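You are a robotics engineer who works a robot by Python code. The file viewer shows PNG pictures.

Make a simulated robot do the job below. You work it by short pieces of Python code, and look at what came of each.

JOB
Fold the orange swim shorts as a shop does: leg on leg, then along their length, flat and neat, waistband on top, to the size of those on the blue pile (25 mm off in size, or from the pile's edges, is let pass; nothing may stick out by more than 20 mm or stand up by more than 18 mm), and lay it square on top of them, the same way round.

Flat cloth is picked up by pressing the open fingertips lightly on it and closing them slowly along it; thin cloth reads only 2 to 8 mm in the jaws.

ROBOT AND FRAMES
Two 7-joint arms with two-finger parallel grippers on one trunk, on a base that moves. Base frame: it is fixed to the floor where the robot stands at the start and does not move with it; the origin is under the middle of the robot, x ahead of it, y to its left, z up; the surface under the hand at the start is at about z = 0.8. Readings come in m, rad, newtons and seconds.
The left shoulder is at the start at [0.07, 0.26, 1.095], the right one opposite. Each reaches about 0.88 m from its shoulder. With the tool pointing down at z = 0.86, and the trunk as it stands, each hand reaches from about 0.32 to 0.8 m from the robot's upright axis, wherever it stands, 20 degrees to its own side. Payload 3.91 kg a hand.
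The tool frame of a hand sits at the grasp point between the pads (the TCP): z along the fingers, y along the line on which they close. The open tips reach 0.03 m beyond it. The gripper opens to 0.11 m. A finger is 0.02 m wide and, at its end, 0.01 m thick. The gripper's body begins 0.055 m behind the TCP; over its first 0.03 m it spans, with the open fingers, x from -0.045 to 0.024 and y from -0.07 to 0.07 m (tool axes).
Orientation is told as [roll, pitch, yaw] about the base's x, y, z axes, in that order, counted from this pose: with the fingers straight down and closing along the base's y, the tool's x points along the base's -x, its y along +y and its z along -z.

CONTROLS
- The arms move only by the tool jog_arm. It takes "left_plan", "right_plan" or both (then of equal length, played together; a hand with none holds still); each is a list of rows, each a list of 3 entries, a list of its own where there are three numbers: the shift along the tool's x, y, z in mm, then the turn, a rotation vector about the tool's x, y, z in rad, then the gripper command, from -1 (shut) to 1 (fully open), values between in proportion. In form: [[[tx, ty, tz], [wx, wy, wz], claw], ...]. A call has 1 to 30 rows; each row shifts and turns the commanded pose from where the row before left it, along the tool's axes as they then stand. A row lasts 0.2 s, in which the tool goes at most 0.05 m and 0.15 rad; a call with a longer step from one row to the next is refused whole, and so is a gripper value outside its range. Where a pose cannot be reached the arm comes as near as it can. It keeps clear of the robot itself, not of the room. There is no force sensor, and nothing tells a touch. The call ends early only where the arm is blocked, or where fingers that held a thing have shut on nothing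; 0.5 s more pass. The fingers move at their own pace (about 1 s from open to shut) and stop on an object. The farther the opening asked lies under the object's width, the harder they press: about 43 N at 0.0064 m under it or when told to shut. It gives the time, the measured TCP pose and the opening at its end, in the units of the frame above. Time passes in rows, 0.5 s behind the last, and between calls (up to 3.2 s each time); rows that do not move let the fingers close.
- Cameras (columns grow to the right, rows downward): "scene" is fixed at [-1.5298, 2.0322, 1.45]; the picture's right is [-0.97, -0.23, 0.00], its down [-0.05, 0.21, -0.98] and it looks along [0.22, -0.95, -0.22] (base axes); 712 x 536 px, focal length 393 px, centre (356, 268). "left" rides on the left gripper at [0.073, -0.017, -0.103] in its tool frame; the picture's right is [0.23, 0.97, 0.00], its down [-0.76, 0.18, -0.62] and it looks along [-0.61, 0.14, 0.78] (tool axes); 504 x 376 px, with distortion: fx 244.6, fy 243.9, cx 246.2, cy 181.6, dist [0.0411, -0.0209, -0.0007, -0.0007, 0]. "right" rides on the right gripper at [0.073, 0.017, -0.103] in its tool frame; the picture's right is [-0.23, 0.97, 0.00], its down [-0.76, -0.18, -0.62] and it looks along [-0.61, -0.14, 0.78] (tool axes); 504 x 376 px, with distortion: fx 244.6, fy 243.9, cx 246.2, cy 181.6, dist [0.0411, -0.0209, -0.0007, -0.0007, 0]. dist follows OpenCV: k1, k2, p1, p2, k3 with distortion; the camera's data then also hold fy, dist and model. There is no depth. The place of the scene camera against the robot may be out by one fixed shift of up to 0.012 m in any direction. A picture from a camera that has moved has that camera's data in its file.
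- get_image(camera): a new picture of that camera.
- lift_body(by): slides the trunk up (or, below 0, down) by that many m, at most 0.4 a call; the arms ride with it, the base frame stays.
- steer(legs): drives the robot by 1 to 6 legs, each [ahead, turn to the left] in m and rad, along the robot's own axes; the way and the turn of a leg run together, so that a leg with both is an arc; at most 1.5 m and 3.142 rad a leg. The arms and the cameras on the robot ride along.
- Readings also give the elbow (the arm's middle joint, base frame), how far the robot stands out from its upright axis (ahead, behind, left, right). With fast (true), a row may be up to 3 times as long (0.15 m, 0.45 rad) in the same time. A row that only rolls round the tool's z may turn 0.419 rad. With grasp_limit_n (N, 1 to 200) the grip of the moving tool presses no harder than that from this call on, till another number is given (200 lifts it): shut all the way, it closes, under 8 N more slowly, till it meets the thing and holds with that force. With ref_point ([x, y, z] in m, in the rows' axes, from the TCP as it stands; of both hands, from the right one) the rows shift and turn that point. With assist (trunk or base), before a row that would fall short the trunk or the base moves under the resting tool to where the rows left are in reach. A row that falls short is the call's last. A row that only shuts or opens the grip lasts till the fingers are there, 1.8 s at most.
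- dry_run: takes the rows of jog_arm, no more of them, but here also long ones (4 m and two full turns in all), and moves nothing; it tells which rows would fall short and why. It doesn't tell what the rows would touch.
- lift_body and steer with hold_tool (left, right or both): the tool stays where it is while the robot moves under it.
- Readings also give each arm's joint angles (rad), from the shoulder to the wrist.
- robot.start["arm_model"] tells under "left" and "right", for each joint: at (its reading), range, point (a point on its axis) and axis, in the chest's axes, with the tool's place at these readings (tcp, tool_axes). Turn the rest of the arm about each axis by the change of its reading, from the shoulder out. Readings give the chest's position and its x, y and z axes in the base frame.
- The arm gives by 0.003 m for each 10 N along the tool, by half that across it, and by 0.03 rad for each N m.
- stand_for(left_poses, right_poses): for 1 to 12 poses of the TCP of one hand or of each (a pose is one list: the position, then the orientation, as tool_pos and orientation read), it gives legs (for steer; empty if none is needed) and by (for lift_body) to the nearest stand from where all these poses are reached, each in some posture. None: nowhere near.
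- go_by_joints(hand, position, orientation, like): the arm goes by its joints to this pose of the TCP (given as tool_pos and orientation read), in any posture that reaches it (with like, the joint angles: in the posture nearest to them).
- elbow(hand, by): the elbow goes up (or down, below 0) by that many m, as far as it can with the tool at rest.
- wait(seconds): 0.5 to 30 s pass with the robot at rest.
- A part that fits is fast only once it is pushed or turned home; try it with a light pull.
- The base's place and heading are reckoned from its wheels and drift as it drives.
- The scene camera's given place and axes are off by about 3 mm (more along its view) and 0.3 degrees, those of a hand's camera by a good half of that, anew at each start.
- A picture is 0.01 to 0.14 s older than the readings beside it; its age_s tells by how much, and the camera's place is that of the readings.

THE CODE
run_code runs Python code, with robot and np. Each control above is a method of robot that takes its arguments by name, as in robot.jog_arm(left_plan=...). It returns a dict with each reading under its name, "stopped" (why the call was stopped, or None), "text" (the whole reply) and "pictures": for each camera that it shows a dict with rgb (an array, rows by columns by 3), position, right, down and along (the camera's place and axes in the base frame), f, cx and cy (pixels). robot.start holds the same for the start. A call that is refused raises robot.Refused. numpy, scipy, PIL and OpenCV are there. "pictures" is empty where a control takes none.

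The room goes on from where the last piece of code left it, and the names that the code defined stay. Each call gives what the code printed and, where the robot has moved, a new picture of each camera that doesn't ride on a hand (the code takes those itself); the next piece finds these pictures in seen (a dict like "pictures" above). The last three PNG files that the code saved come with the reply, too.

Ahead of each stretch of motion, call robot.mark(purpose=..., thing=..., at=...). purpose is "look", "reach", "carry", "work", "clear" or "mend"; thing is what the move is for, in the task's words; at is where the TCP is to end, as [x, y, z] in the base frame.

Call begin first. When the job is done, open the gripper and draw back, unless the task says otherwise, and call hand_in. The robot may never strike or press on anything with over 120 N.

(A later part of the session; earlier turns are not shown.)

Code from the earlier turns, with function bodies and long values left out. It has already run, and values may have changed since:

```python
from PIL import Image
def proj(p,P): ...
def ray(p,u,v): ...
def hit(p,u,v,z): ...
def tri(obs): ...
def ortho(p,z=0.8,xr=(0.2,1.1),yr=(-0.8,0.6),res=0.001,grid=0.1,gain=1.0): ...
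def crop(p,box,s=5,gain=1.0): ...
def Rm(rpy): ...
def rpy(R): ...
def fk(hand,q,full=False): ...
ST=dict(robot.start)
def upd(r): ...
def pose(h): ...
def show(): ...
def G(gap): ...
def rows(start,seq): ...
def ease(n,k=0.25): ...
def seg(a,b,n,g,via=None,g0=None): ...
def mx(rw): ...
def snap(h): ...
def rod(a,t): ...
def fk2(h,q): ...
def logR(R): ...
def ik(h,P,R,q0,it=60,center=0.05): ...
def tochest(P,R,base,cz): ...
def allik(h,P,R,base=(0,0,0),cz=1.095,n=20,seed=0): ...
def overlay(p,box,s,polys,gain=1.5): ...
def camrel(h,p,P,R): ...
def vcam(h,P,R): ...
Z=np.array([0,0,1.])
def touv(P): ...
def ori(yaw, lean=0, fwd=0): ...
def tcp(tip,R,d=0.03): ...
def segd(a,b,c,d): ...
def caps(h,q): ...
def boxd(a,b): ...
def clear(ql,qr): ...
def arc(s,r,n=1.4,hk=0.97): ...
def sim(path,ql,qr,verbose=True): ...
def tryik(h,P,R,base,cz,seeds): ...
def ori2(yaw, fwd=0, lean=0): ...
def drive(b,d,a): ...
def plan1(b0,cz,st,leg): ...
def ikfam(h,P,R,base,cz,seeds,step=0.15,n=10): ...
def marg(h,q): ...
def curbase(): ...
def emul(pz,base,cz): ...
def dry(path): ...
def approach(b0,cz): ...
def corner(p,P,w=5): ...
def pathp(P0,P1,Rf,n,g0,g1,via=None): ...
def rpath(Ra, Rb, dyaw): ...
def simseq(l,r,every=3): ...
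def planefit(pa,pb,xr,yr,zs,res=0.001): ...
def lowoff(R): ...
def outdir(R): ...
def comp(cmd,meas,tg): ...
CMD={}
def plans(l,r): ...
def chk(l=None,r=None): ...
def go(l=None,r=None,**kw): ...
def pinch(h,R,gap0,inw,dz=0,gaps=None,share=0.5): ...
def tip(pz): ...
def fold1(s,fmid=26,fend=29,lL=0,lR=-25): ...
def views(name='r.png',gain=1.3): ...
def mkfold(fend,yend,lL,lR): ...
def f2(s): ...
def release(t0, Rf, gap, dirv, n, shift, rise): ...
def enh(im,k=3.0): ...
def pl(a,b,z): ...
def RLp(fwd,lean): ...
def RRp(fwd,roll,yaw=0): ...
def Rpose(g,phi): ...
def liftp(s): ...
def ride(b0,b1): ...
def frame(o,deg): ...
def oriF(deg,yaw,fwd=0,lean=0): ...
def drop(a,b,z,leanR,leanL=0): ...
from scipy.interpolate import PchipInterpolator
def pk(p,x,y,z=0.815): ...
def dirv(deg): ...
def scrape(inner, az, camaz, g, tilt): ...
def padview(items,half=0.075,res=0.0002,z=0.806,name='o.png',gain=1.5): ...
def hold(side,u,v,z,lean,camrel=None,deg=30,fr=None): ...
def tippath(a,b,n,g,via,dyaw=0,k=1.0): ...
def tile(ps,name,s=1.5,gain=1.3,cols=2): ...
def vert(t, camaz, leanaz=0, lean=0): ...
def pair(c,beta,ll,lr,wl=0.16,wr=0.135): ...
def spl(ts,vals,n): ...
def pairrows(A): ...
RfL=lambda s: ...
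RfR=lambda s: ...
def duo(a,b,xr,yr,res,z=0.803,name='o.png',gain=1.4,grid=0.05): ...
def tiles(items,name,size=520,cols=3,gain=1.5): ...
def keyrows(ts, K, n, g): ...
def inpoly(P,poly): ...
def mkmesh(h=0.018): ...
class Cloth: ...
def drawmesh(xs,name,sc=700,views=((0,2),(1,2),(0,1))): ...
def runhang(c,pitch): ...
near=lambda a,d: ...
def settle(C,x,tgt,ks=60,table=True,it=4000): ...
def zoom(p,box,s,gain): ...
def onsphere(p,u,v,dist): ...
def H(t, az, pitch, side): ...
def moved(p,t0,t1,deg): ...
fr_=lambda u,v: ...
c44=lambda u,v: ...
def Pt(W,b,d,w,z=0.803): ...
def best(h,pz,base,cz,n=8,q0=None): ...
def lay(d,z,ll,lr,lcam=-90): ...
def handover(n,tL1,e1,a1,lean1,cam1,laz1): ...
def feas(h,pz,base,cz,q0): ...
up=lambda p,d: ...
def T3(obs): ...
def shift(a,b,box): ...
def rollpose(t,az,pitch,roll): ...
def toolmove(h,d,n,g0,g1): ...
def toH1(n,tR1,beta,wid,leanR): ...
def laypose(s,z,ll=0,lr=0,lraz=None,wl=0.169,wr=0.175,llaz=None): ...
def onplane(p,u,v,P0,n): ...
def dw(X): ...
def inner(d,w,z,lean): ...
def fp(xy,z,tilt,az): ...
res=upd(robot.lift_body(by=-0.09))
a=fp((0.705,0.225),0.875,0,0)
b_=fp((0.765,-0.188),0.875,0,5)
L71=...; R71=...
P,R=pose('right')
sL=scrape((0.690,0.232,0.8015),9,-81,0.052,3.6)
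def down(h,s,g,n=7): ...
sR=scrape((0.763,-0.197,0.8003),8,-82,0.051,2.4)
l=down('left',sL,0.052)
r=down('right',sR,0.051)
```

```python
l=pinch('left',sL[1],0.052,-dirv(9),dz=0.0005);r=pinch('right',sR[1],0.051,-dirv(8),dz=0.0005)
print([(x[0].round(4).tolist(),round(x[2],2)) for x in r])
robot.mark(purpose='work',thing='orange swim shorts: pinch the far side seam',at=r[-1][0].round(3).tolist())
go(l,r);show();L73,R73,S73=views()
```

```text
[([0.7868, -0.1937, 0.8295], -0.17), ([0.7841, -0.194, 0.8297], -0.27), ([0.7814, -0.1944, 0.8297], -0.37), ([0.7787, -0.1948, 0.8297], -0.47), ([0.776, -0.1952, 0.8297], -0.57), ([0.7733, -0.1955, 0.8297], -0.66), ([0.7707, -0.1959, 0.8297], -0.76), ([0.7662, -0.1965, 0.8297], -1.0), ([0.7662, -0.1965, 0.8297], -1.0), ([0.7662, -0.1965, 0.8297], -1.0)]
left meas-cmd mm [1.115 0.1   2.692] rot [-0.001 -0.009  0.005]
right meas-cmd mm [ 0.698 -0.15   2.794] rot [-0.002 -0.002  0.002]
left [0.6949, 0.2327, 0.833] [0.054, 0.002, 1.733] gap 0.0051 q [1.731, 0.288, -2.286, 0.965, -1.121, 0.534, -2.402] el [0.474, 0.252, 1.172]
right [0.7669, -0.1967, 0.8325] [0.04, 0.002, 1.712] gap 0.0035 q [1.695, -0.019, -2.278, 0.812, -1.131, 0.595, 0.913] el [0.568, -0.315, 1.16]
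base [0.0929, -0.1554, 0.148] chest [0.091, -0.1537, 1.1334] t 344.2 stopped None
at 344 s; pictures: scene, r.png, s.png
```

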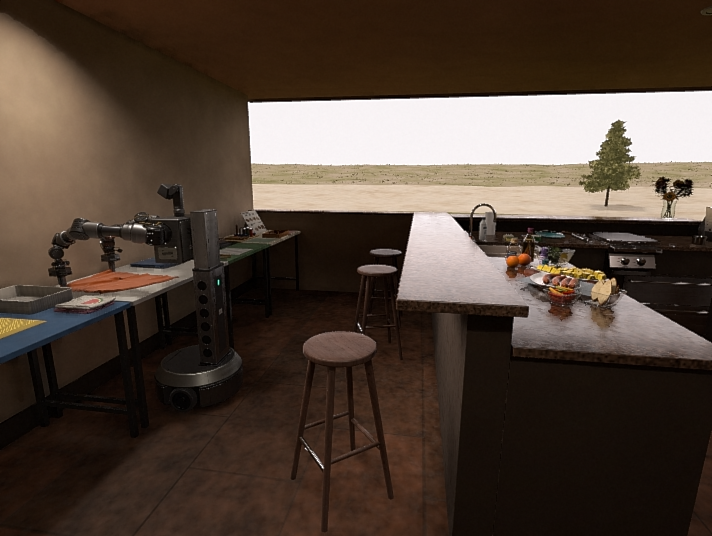

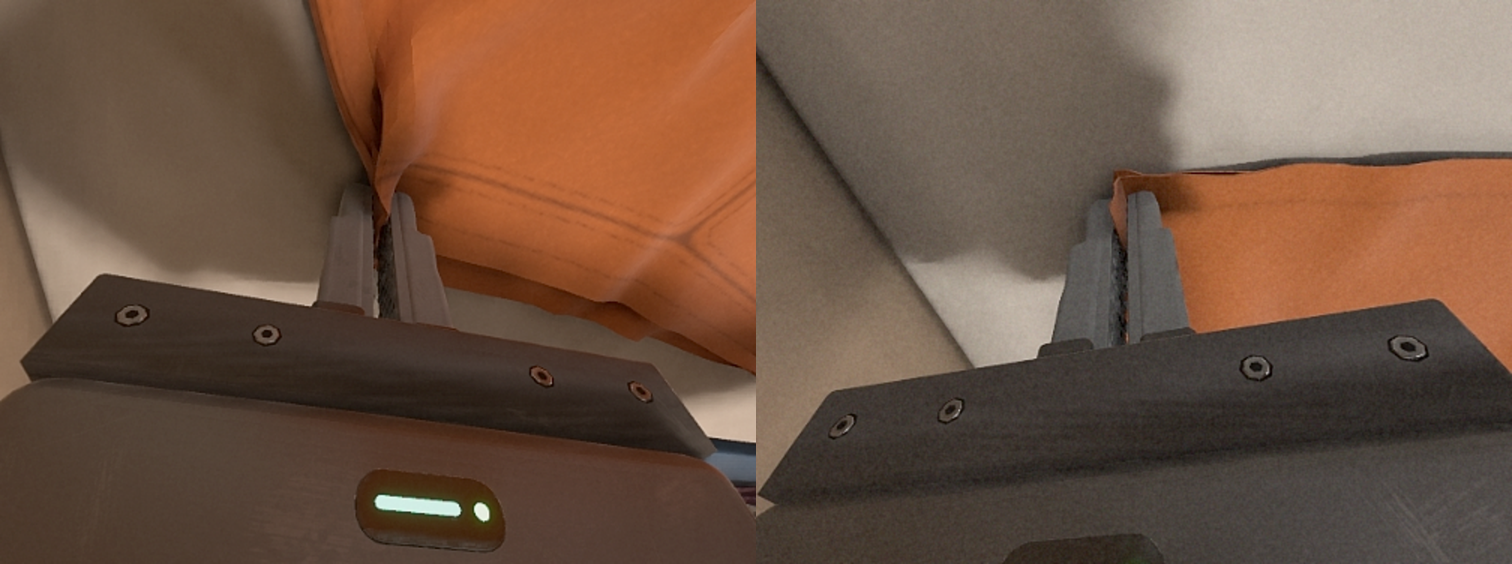

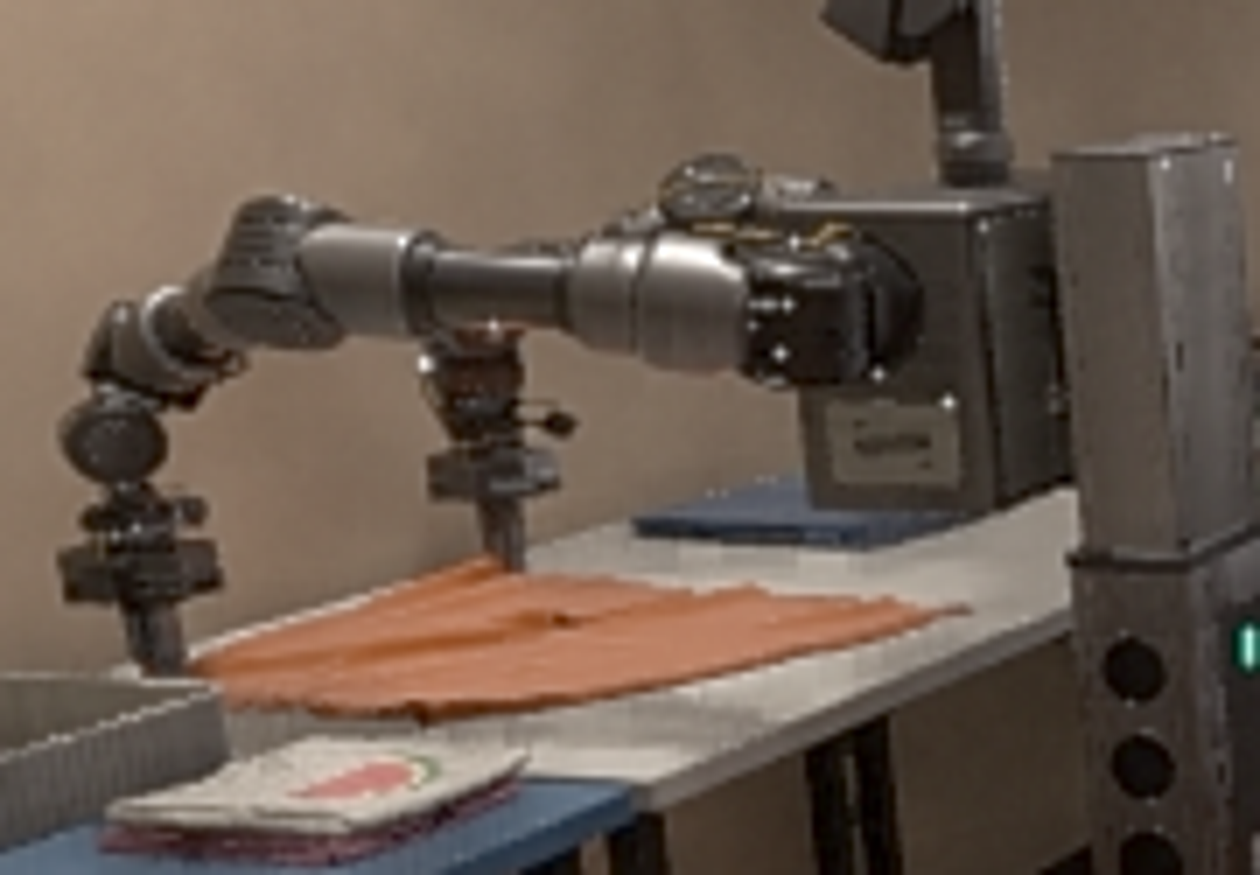

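```python
W=Image.new('RGB',(1500,1000));W.paste(zoom(L73,(215,70,300,220),6,1.9),(0,0));W.paste(zoom(R73,(200,90,285,240),6,2.0),(520,0));W.save('a.png')
for p,h in((L73,'left'),(R73,'right')):
    P,R=pose(h);print(h,[(z,np.round(proj(p,P+R@np.array([0.01,0,z/1000])),1).tolist()) for z in(30,20,10,0,-10,-20)])
```

```text
left [(30, [249.2, 127.3]), (20, [249.4, 135.4]), (10, [249.6, 144.4]), (0, [249.9, 154.6]), (-10, [250.2, 166.2]), (-20, [250.5, 179.5])]
right [(30, [243.0, 126.8]), (20, [242.8, 134.8]), (10, [242.6, 143.8]), (0, [242.4, 153.9]), (-10, [242.2, 165.4]), (-20, [241.9, 178.6])]
at 344 s; pictures: a.png
```

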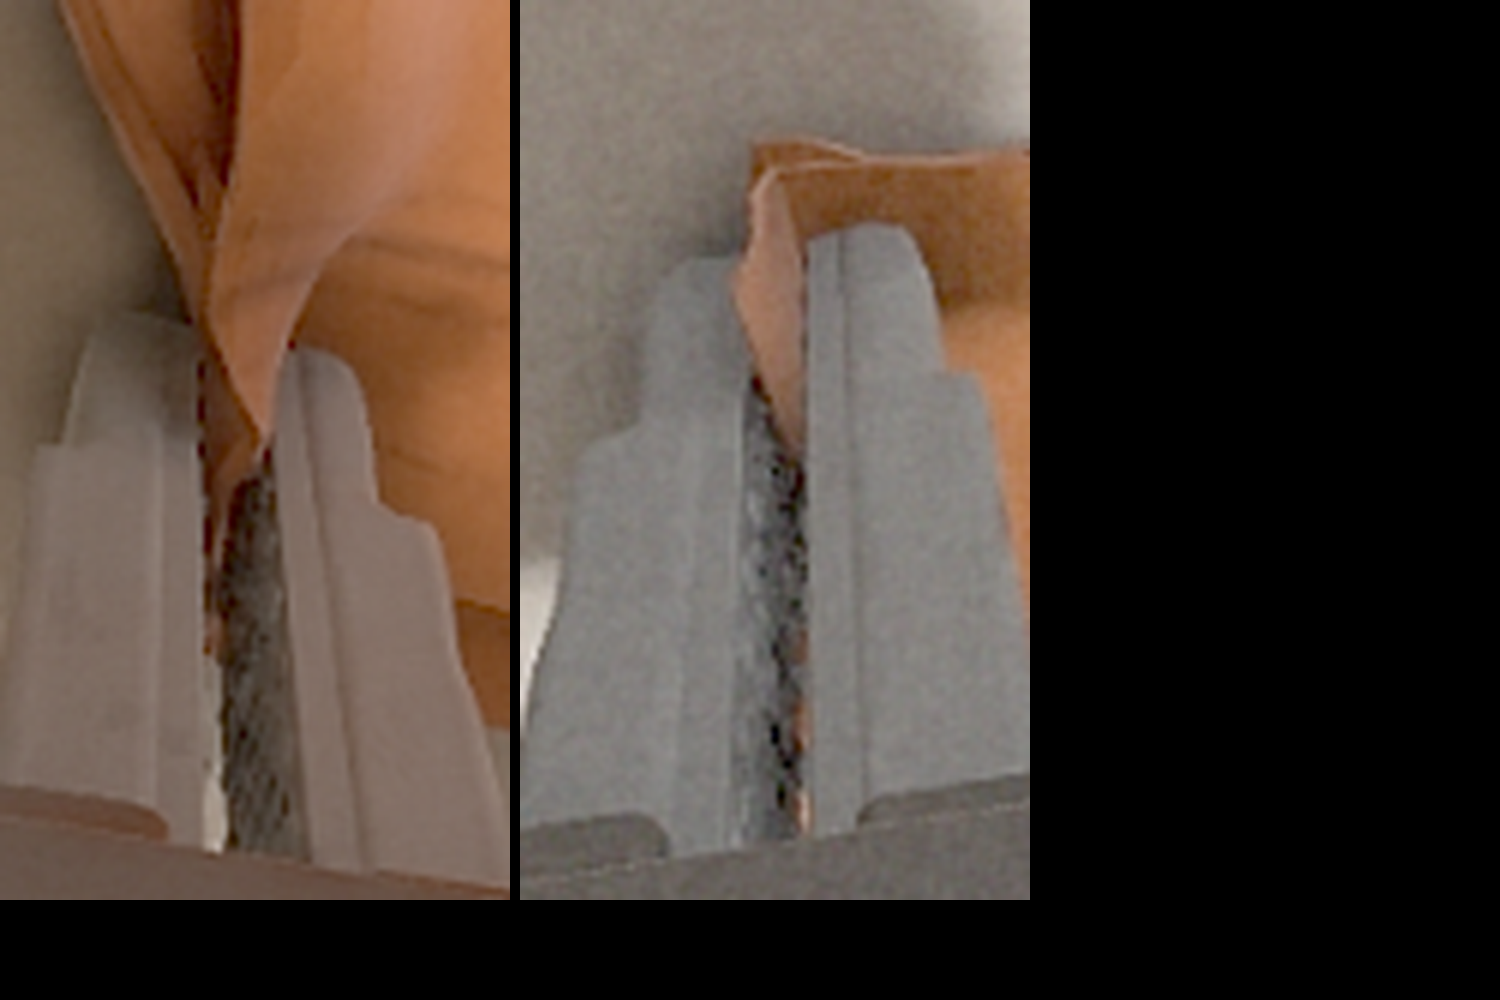

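```python
A0=np.array([0.56,0.245,0.802]);uA=dirv(264);nA=dirv(-6)
def sw(X): v=np.array(X)-A0;return np.array([v@uA,v@nA,v[2]]).round(4)
def SW(s,w,h): return A0+s*uA+w*nA+h*Z
print(sw(tip(pose('left'))),sw(tip(pose('right'))),np.linalg.norm(tip(pose('left'))-tip(pose('right'))))
def foldposes(tl,tr_,phi,kl=1.0,kr=1.0,phir=None):
    out=[]
    for t,k,ph in((tl,kl,phi),(tr_,kr,phi if phir is None else phir)):
        c=tr_-tl;inc=np.arctan2(c[2],np.hypot(*c[:2]));ch=np.array([c[0],c[1],0]);ch/=np.linalg.norm(ch)
        a=inc*k if np.isscalar(k) else np.radians(k[0])
        x=ch*np.cos(a)+Z*np.sin(a);z=-Z*np.cos(a)+ch*np.sin(a);R=np.column_stack([x,np.cross(z,x),z]);R=rod(x,np.radians(ph))@R
        out.append((tcp(t,R),R))
    return out
#      sL,    wL,    hL,    wR,    hR,   chord, phi
KF=np.array([[-0.001,0.134,0.000,0.250,0.000,0.435,-3],
[0.002,0.132,0.022,0.250,0.035,0.436,0],
[0.012,0.115,0.075,0.222,0.140,0.438,10],
[0.023,0.068,0.125,0.132,0.240,0.438,20],
[0.029,0.008,0.143,0.012,0.279,0.436,27],
[0.030,-0.017,0.138,-0.032,0.245,0.437,29],
[0.030,-0.046,0.116,-0.078,0.200,0.437,31],
[0.030,-0.083,0.082,-0.142,0.140,0.437,33],
[0.030,-0.119,0.047,-0.205,0.076,0.437,35],
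[0.030,-0.136,0.028,-0.236,0.038,0.436,36]])
def keyF(k,kr=0.6):
    sL_,wL,hL,wR,hR,ch,phi=k;sR_=sL_+np.sqrt(ch**2-(wR-wL)**2-(hR-hL)**2)
    return foldposes(SW(sL_,wL,hL),SW(sR_,wR,hR),phi,1.0,kr)
print(keyF(KF[4])[0][1][:,2],logR(keyF(KF[0])[0][1]@CMD['left'][1].T),logR(keyF(KF[0])[1][1]@CMD['right'][1].T))
B1=curbase();cz=ST['chest position'][2];back,dh=0.28,-3;hm=B1[2]+np.radians(dh/2);B2=(B1[0]-back*np.cos(hm),B1[1]-back*np.sin(hm),B1[2]+np.radians(dh))
path=[(str(i),B1,cz,*keyF(KF[i])) for i in range(5)]+[(str(i)+'b',B2,cz,*keyF(KF[i],0.3)) for i in range(4,10)]
sim(path,ST['left_joint angles'],ST['right_joint angles']);print(dry(path))
```

```text
[-0.001  0.134  0.001] [0.418 0.251 0.001] 0.43537147777651836
[ 0.426 -0.32  -0.847] [ 0.002 -0.01   0.008] [-0.002  0.01   0.026]
0 L 0.000 0.00 [ 1.72  0.3  -2.24  0.96 -1.16  0.5  -2.42] R 0.000 0.00 [ 1.66 -0.03 -2.19  0.73 -1.23  0.55  0.79] arm 0.252 chest 0.255
1 L 0.000 0.00 [ 1.76  0.38 -2.16  1.1  -1.16  0.41 -2.37] R 0.000 0.00 [ 1.74  0.04 -2.11  0.9  -1.26  0.44  0.86] arm 0.252 chest 0.259
2 L 0.000 0.00 [ 1.84  0.63 -1.97  1.49 -1.12  0.2  -2.24] R 0.000 0.00 [ 2.01  0.16 -2.08  1.4  -1.24  0.31  1.2 ] arm 0.252 chest 0.252
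3 L 0.000 0.00 [ 1.87  0.9  -1.81  1.86 -1.09  0.07 -2.2 ] R 0.000 0.00 [ 2.35  0.14 -2.06  1.86 -1.24  0.32  1.67] arm 0.252 chest 0.215
4 L 0.000 0.00 [ 1.83  1.12 -1.67  2.12 -1.07  0.03 -2.26] R 0.000 0.00 [ 2.58  0.03 -1.89  2.2  -1.24  0.45  2.21] arm 0.252 chest 0.112
4b L 0.000 0.00 [ 1.83  0.47 -2.19  0.76 -0.73  0.68 -2.61] R 0.000 0.00 [ 2.16 -0.17 -2.18  0.89 -1.3   0.41  1.19] arm 0.252 chest 0.207
5b L 0.000 0.00 [ 1.87  0.59 -2.12  1.02 -0.76  0.47 -2.64] R 0.000 0.00 [ 2.18 -0.05 -2.08  1.31 -1.28  0.22  1.52] arm 0.252 chest 0.216
6b L 0.000 0.00 [ 1.84  0.71 -2.04  1.24 -0.77  0.28 -2.68] R 0.000 0.00 [ 2.17 -0.03 -2.07  1.6  -1.26  0.08  1.82] arm 0.252 chest 0.219
7b L 0.000 0.00 [ 1.78  0.84 -1.98  1.45 -0.75  0.1  -2.75] R 0.000 0.00 [ 2.13 -0.11 -2.08  1.86 -1.27 -0.04  2.21] arm 0.252 chest 0.203
8b L 0.000 0.00 [ 1.69  0.95 -1.94  1.61 -0.7  -0.05 -2.85] R 0.000 0.00 [ 2.04 -0.27 -2.12  2.   -1.31 -0.15  2.6 ] arm 0.206 chest 0.146
9b L 0.000 0.00 [ 1.64  0.99 -1.93  1.68 -0.66 -0.12 -2.92] R 0.000 0.00 [ 1.95 -0.37 -2.15  2.02 -1.36 -0.19  2.78] arm 0.176 chest 0.116
every row is in reach
at 344 s; pictures: scene
```

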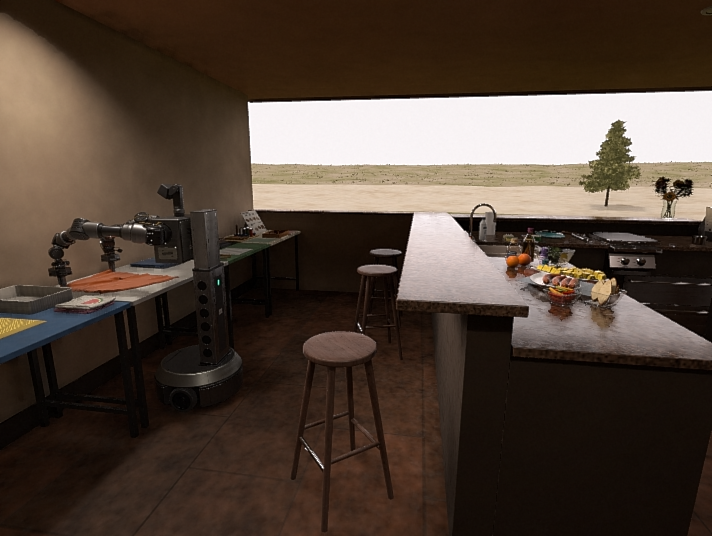

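```python
def runkeys(K,n,krs,k=0.2):
    ts=np.r_[0,np.cumsum(np.hypot(np.diff(K[:,3]),np.diff(K[:,4])))];f=PchipInterpolator(ts,np.c_[K,krs]);l=[];r=[]
    for s in ease(n,k):
        v=f(ts[-1]*s);a,b_=keyF(v[:7],float(v[7]));l.append((*a,-1));r.append((*b_,-1))
    return l,r
l,r=runkeys(KF[:5],19,[0.6,0.6,0.6,0.55,0.45])
print(mx(rows(CMD['left'],l)),mx(rows(CMD['right'],r)))
if chk(l,r):
    robot.mark(purpose='work',thing='orange swim shorts: fold leg on leg',at=r[-1][0].round(3).tolist())
    go(l,r);show();L74,R74,S74=views()
```

```text
(np.float64(14.01792759290759), np.float64(0.05021228236198789)) (np.float64(26.954282646733525), np.float64(0.04489499972157256))
every row is in reach
left meas-cmd mm [ 0.642 -0.016 -1.397] rot [ 0.001  0.    -0.001]
right meas-cmd mm [ 1.593 -0.625 -0.458] rot [0.002 0.005 0.002]
left [0.5528, 0.2249, 0.969] [-0.471, 0.316, 1.475] gap 0.0049 q [2.039, 1.086, -1.977, 2.128, -0.922, 0.044, -2.238] el [0.259, 0.46, 1.213]
right [0.514, -0.1926, 1.107] [-0.466, 0.141, 1.478] gap 0.0035 q [2.59, 0.068, -1.897, 2.224, -1.206, 0.424, 2.229] el [0.404, -0.366, 1.451]
base [0.0929, -0.1554, 0.148] chest [0.0921, -0.1532, 1.133] t 348.6 stopped None
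at 350 s; pictures: scene, r.png, s.png
```

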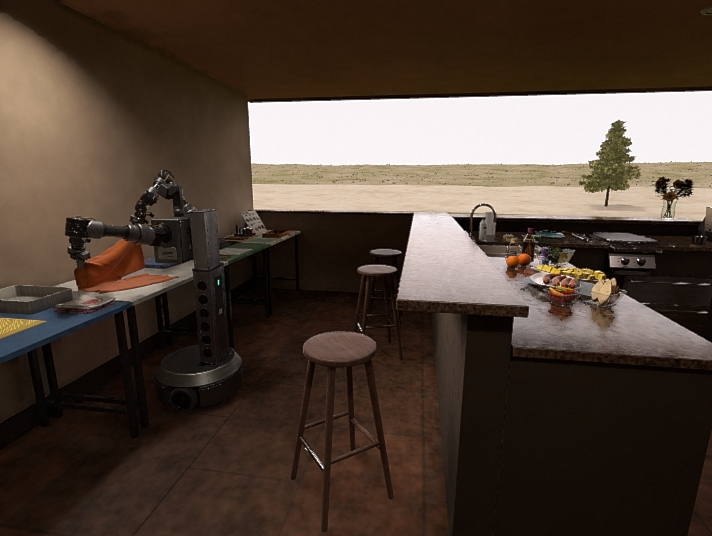

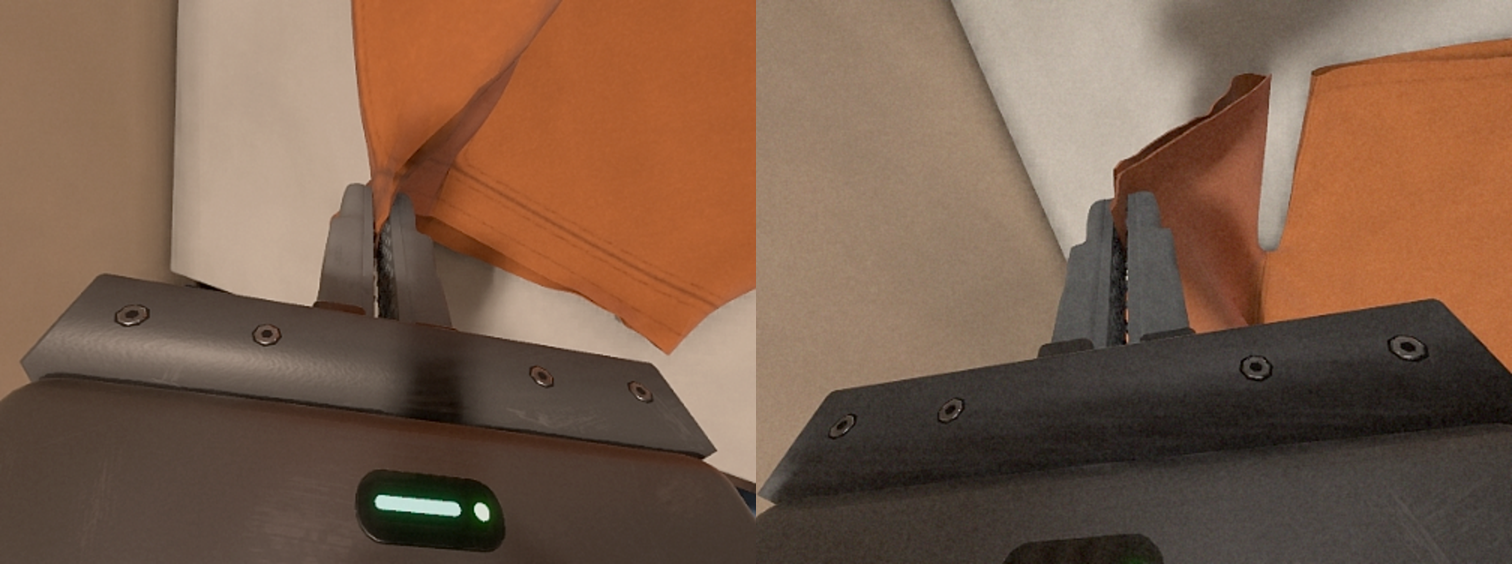

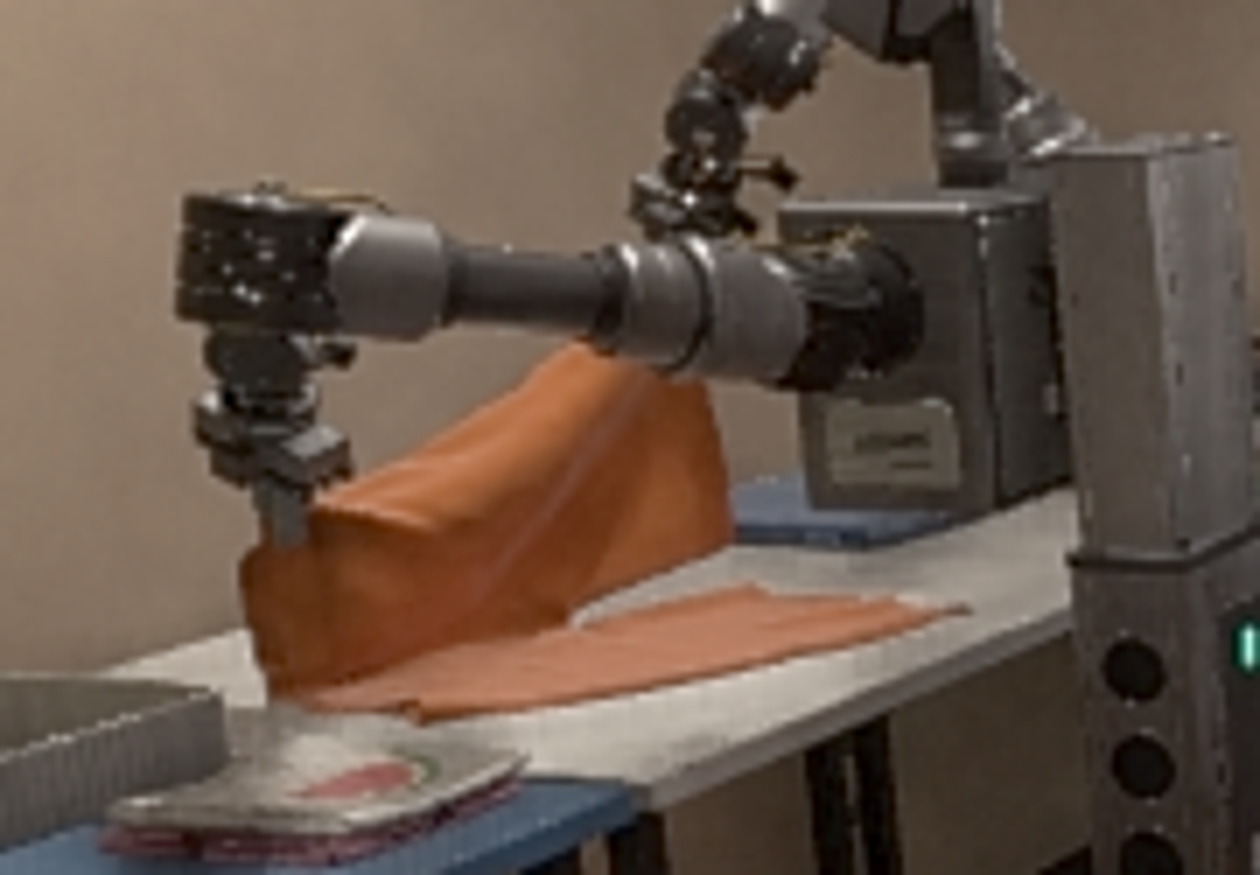

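```python
res=upd(robot.steer(legs=[[-0.28,float(np.radians(-3))]],hold_tool='both'));print(res['stopped'])
print([(pose(h)[0]-CMD[h][0]).round(4) for h in CMD])
for h in CMD:CMD[h]=pose(h)
show();L75,R75,S75=views();duo(L75,R75,(0.15,0.7),(-0.3,0.35),0.0008,z=0.804)
```

```text
None
[array([ 0.003,  0.002, -0.001]), array([ 0.006,  0.001, -0.002])]
left [0.5551, 0.2268, 0.9691] [-0.473, 0.319, 1.483] gap 0.0049 q [1.805, 0.461, -2.112, 0.719, -0.812, 0.654, -2.676] el [0.191, 0.255, 1.199]
right [0.518, -0.1914, 1.1059] [-0.473, 0.145, 1.48] gap 0.0035 q [2.215, -0.237, -2.407, 0.939, -1.143, 0.578, 1.288] el [0.205, -0.302, 1.333]
base [-0.1792, -0.1895, 0.099] chest [-0.1814, -0.1888, 1.1332] t 355.6 stopped None
at 356 s; pictures: scene, r.png, s.png, o.png
```

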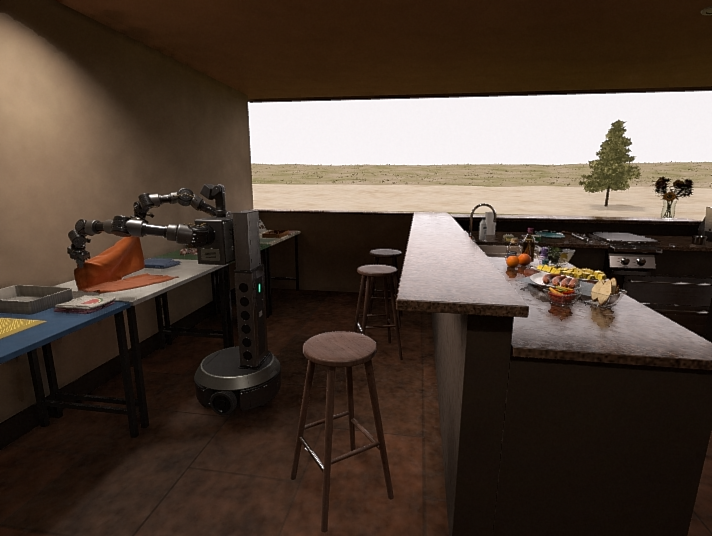

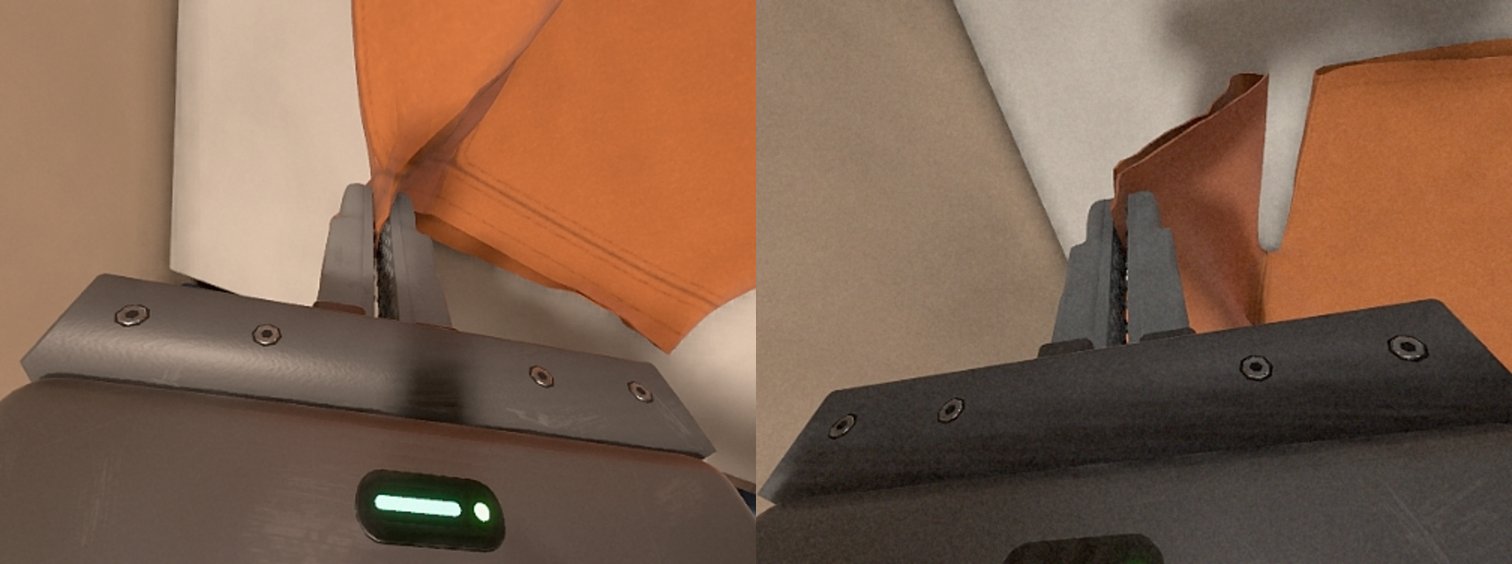

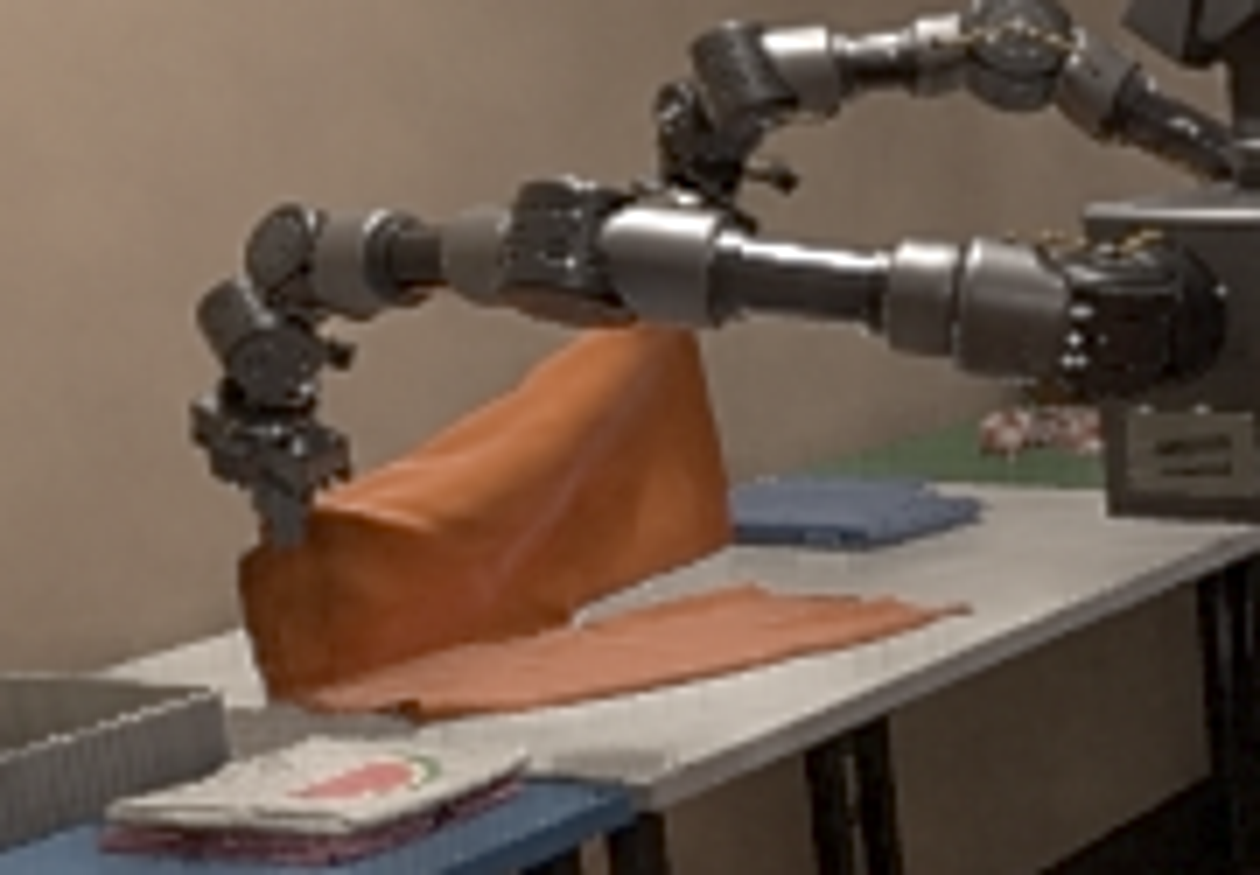

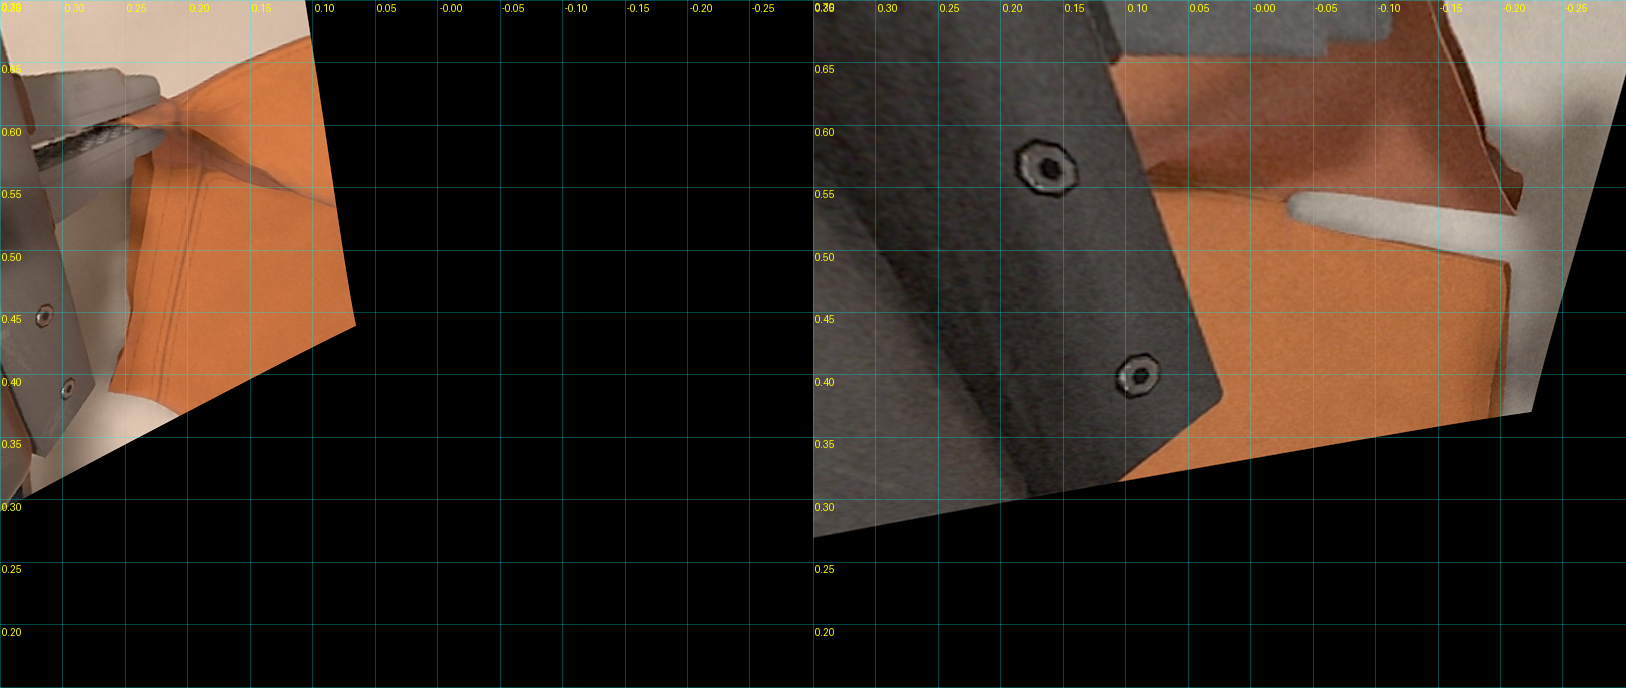

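```python
A0=A0+np.array([0.003,0,0])
K2=KF[4:].copy();K2[1:4,5]=0.439
l,r=runkeys(K2,19,[0.45,0.4,0.3,0.15,-0.5,-2.0])
print(mx(rows(CMD['left'],l)),mx(rows(CMD['right'],r)));simseq(l,r,4)
if chk(l,r):
    robot.mark(purpose='work',thing='orange swim shorts: fold leg on leg',at=r[-1][0].round(3).tolist())
    go(l,r);show();L76,R76,S76=views();padview([(L76,pose('left'),0.005),(R76,pose('right'),0.004)],half=0.12,res=0.0003,z=0.804)
```

```text
(np.float64(12.899600420168062), np.float64(0.031157204624291956)) (np.float64(21.86491241692955), np.float64(0.02525210684279631))
 0 L 0.000 0.00 [ 1.84  0.49 -2.19  0.82 -0.72  0.65 -2.59] R 0.000 0.00 [ 2.17 -0.18 -2.19  0.93 -1.32  0.4   1.21] arm 0.252 chest 0.205
 4 L 0.000 0.00 [ 1.87  0.64 -2.09  1.12 -0.77  0.39 -2.65] R 0.000 0.00 [ 2.19 -0.04 -2.08  1.44 -1.27  0.18  1.64] arm 0.252 chest 0.217
 8 L 0.000 0.00 [ 1.81  0.78 -2.    1.36 -0.76  0.18 -2.71] R 0.000 0.00 [ 2.16 -0.04 -2.07  1.77 -1.25  0.01  2.03] arm 0.252 chest 0.215
12 L 0.000 0.00 [ 1.74  0.89 -1.95  1.54 -0.73  0.03 -2.79] R 0.000 0.00 [ 2.1  -0.15 -2.09  1.98 -1.27 -0.13  2.43] arm 0.245 chest 0.176
16 L 0.000 0.00 [ 1.66  0.98 -1.93  1.67 -0.67 -0.1  -2.89] R 0.000 0.00 [ 1.99 -0.32 -2.14  2.08 -1.34 -0.24  2.79] arm 0.186 chest 0.120
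18 L 0.000 0.00 [ 1.64  0.99 -1.92  1.69 -0.66 -0.13 -2.92] R 0.000 0.00 [ 1.96 -0.36 -2.15  2.07 -1.36 -0.24  2.85] arm 0.175 chest 0.110
every row is in reach
left meas-cmd mm [-0.346  0.077  0.036] rot [-0.002 -0.001 -0.001]
right meas-cmd mm [-0.596  0.436 -0.545] rot [-0.003 -0.003  0.001]
left [0.4078, 0.2358, 0.8543] [-0.63, 0.024, 1.234] gap 0.0049 q [1.742, 0.962, -2.094, 1.693, -0.565, -0.101, -2.869] el [0.069, 0.394, 1.158]
right [0.2632, -0.1769, 0.8637] [-0.632, -0.044, 1.236] gap 0.0035 q [1.969, -0.368, -2.166, 2.068, -1.339, -0.243, 2.845] el [0.22, -0.249, 1.25]
base [-0.1791, -0.1894, 0.099] chest [-0.1814, -0.1887, 1.1331] t 360.5 stopped None
at 360 s; pictures: scene, r.png, s.png, o.png
```

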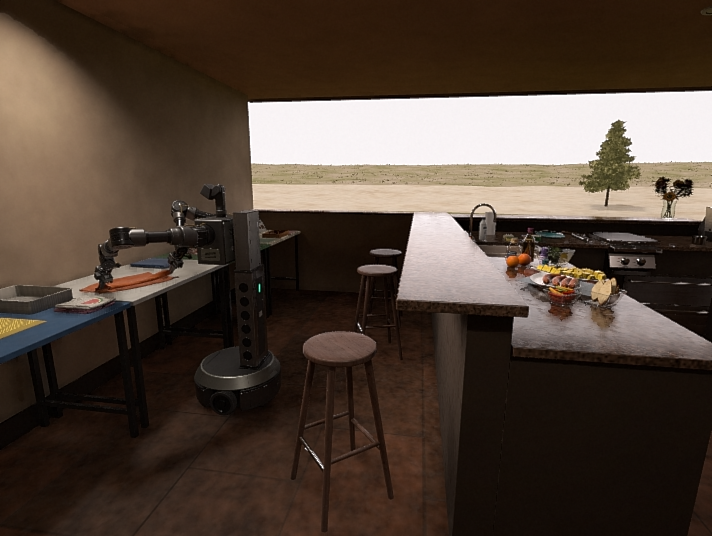

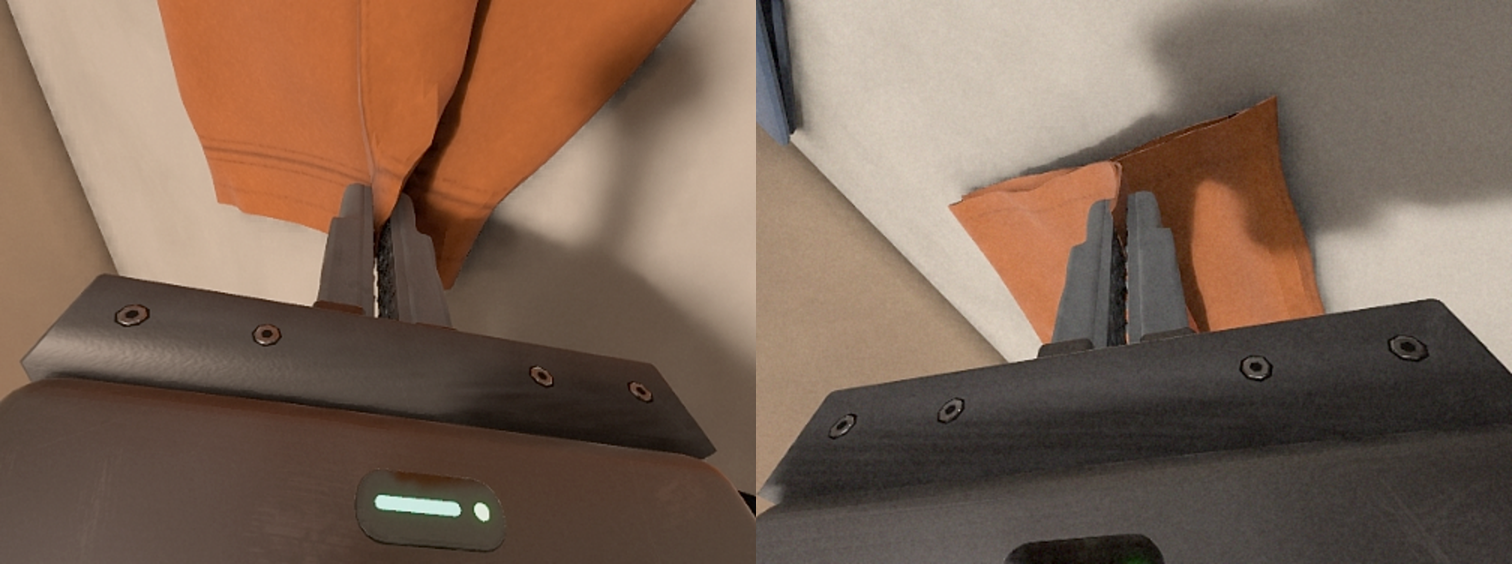

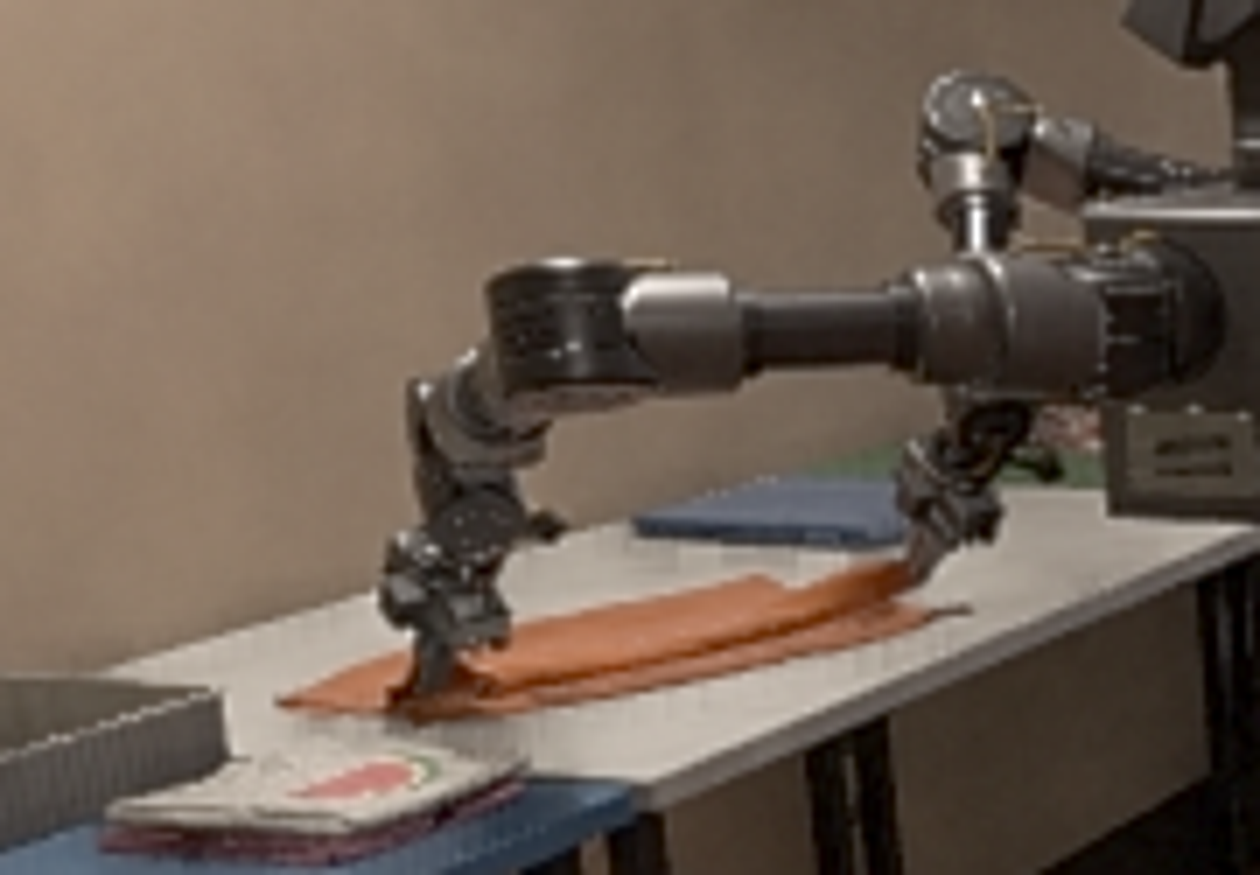

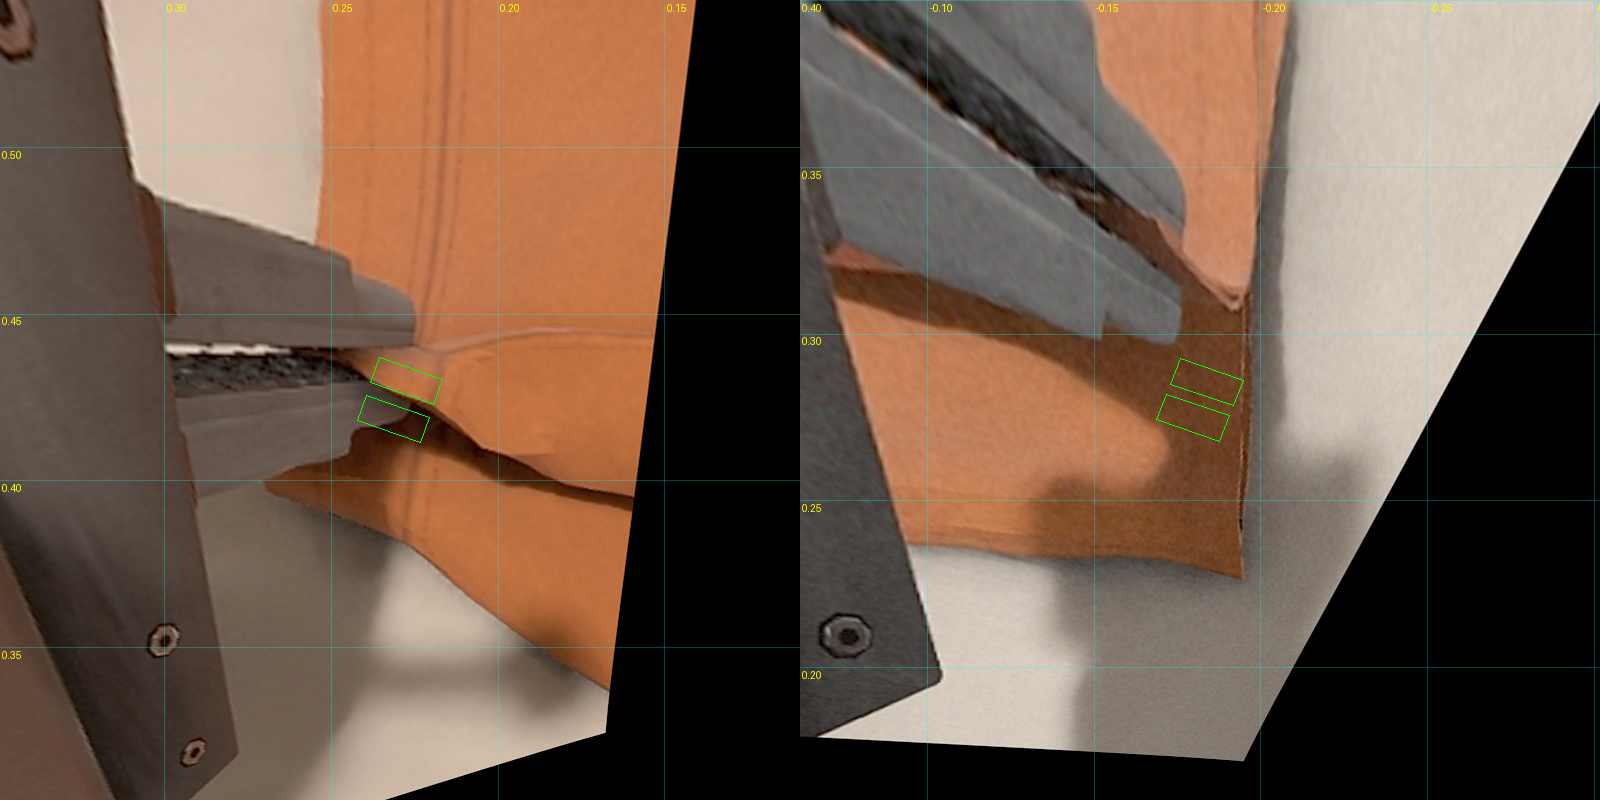

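```python
print('B inner hem',hit(R76,(950-756)/1.5,205/1.5,0.808),'fold at waist',hit(L76,217/1.5,203/1.5,0.81),hit(L76,160/1.5,2/1.5,0.81))
def side(t,az,phi,lat,g):
    # t: tip of the lower (robot-side) pad's face; fingers lean by phi toward az; lat>0: wrist toward the hem side
    x=dirv(az-90);z=-Z;a=np.radians(-lat);x,z=x*np.cos(a)+Z*np.sin(a),-Z*np.cos(a)+x*np.sin(a)
    R=np.column_stack([x,np.cross(z,x),z]);R=rod(x,np.radians(phi))@R;o=R[:,1]*np.sign(R[:,1]@dirv(az))
    return tcp(np.array(t,float)+o*max(g,0.004)/2,R),R,G(g)
azF=-19.3;ow=-dirv(azF)
tl0=np.array([0.4165,0.2315,0.8125]);tr0=np.array([0.258,-0.178,0.811])
print(side(tip(CMD['right']),azF,36,2.6,0)[1]@CMD['right'][1].T)
seq=[(-0.55,0.55,0),(-0.3,0.28,0),(-0.1,0.08,0),(0,0,0)]
l=[];r=[];tlc,trc=tip(CMD['left']),tip(CMD['right'])
for s in(0.25,0.55,0.82,1.0):
    l.append(side(tlc+(tl0-tlc)*s,azF,36+2*s,0,0));r.append(side(trc+(tr0-trc)*s,azF,36-5*s,3+6*s,0))
for e,z,g,pr in((0,0,0.016,31),(0.002,0,0.026,30),(0.008,0,0.028,28),(0.018,0.001,0.028,25),(0.030,0.002,0.028,21),(0.041,0.006,0.028,17),(0.048,0.018,0.03,13),(0.05,0.04,0.034,10)):
    l.append(side(tl0+ow*e+Z*z,azF,38-(31-pr)*0.7,0,g));r.append(side(tr0+ow*e+Z*z,azF,pr,9,g))
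print(mx(rows(CMD['left'],l)),mx(rows(CMD['right'],r)));simseq(l,r,2);ok=chk(l,r)
```

```text
B inner hem [ 0.527 -0.213  0.808] fold at waist [0.56  0.248 0.81 ] [0.571 0.14  0.81 ]
[[ 1.     0.001  0.   ]
 [-0.001  1.     0.   ]
 [-0.    -0.     1.   ]]
(np.float64(22.768470919233906), np.float64(0.04887)) (np.float64(21.95525087536009), np.float64(0.06981))
 0 L 0.000 0.00 [ 1.65  0.99 -1.95  1.71 -0.63 -0.16 -2.92] R 0.000 0.00 [ 1.94 -0.35 -2.15  2.09 -1.35 -0.28  2.87] arm 0.178 chest 0.109
 2 L 0.000 0.00 [ 1.6   1.01 -1.93  1.72 -0.6  -0.19 -2.95] R 0.000 0.00 [ 1.89 -0.32 -2.15  2.14 -1.34 -0.37  2.93] arm 0.183 chest 0.105
 4 L 0.000 0.00 [ 1.6   1.01 -1.92  1.72 -0.59 -0.19 -2.95] R 0.000 0.00 [ 1.88 -0.3  -2.15  2.15 -1.33 -0.39  2.92] arm 0.189 chest 0.108
 6 L 0.000 0.00 [ 1.62  1.   -1.92  1.71 -0.65 -0.17 -2.93] R 0.000 0.00 [ 1.88 -0.25 -2.12  2.15 -1.3  -0.37  2.86] arm 0.199 chest 0.118
 8 L 0.000 0.00 [ 1.64  1.01 -1.89  1.73 -0.78 -0.15 -2.9 ] R 0.000 0.00 [ 1.87 -0.18 -2.06  2.17 -1.24 -0.32  2.78] arm 0.210 chest 0.126
10 L 0.000 0.00 [ 1.7   0.99 -1.89  1.73 -0.93 -0.09 -2.86] R 0.000 0.00 [ 1.88 -0.08 -1.97  2.18 -1.18 -0.22  2.67] arm 0.231 chest 0.141
11 L 0.000 0.00 [ 1.77  0.97 -1.9   1.72 -1.   -0.04 -2.83] R 0.000 0.00 [ 1.92 -0.02 -1.93  2.19 -1.15 -0.14  2.61] arm 0.245 chest 0.150
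every row is in reach
at 360 s; pictures: scene
```

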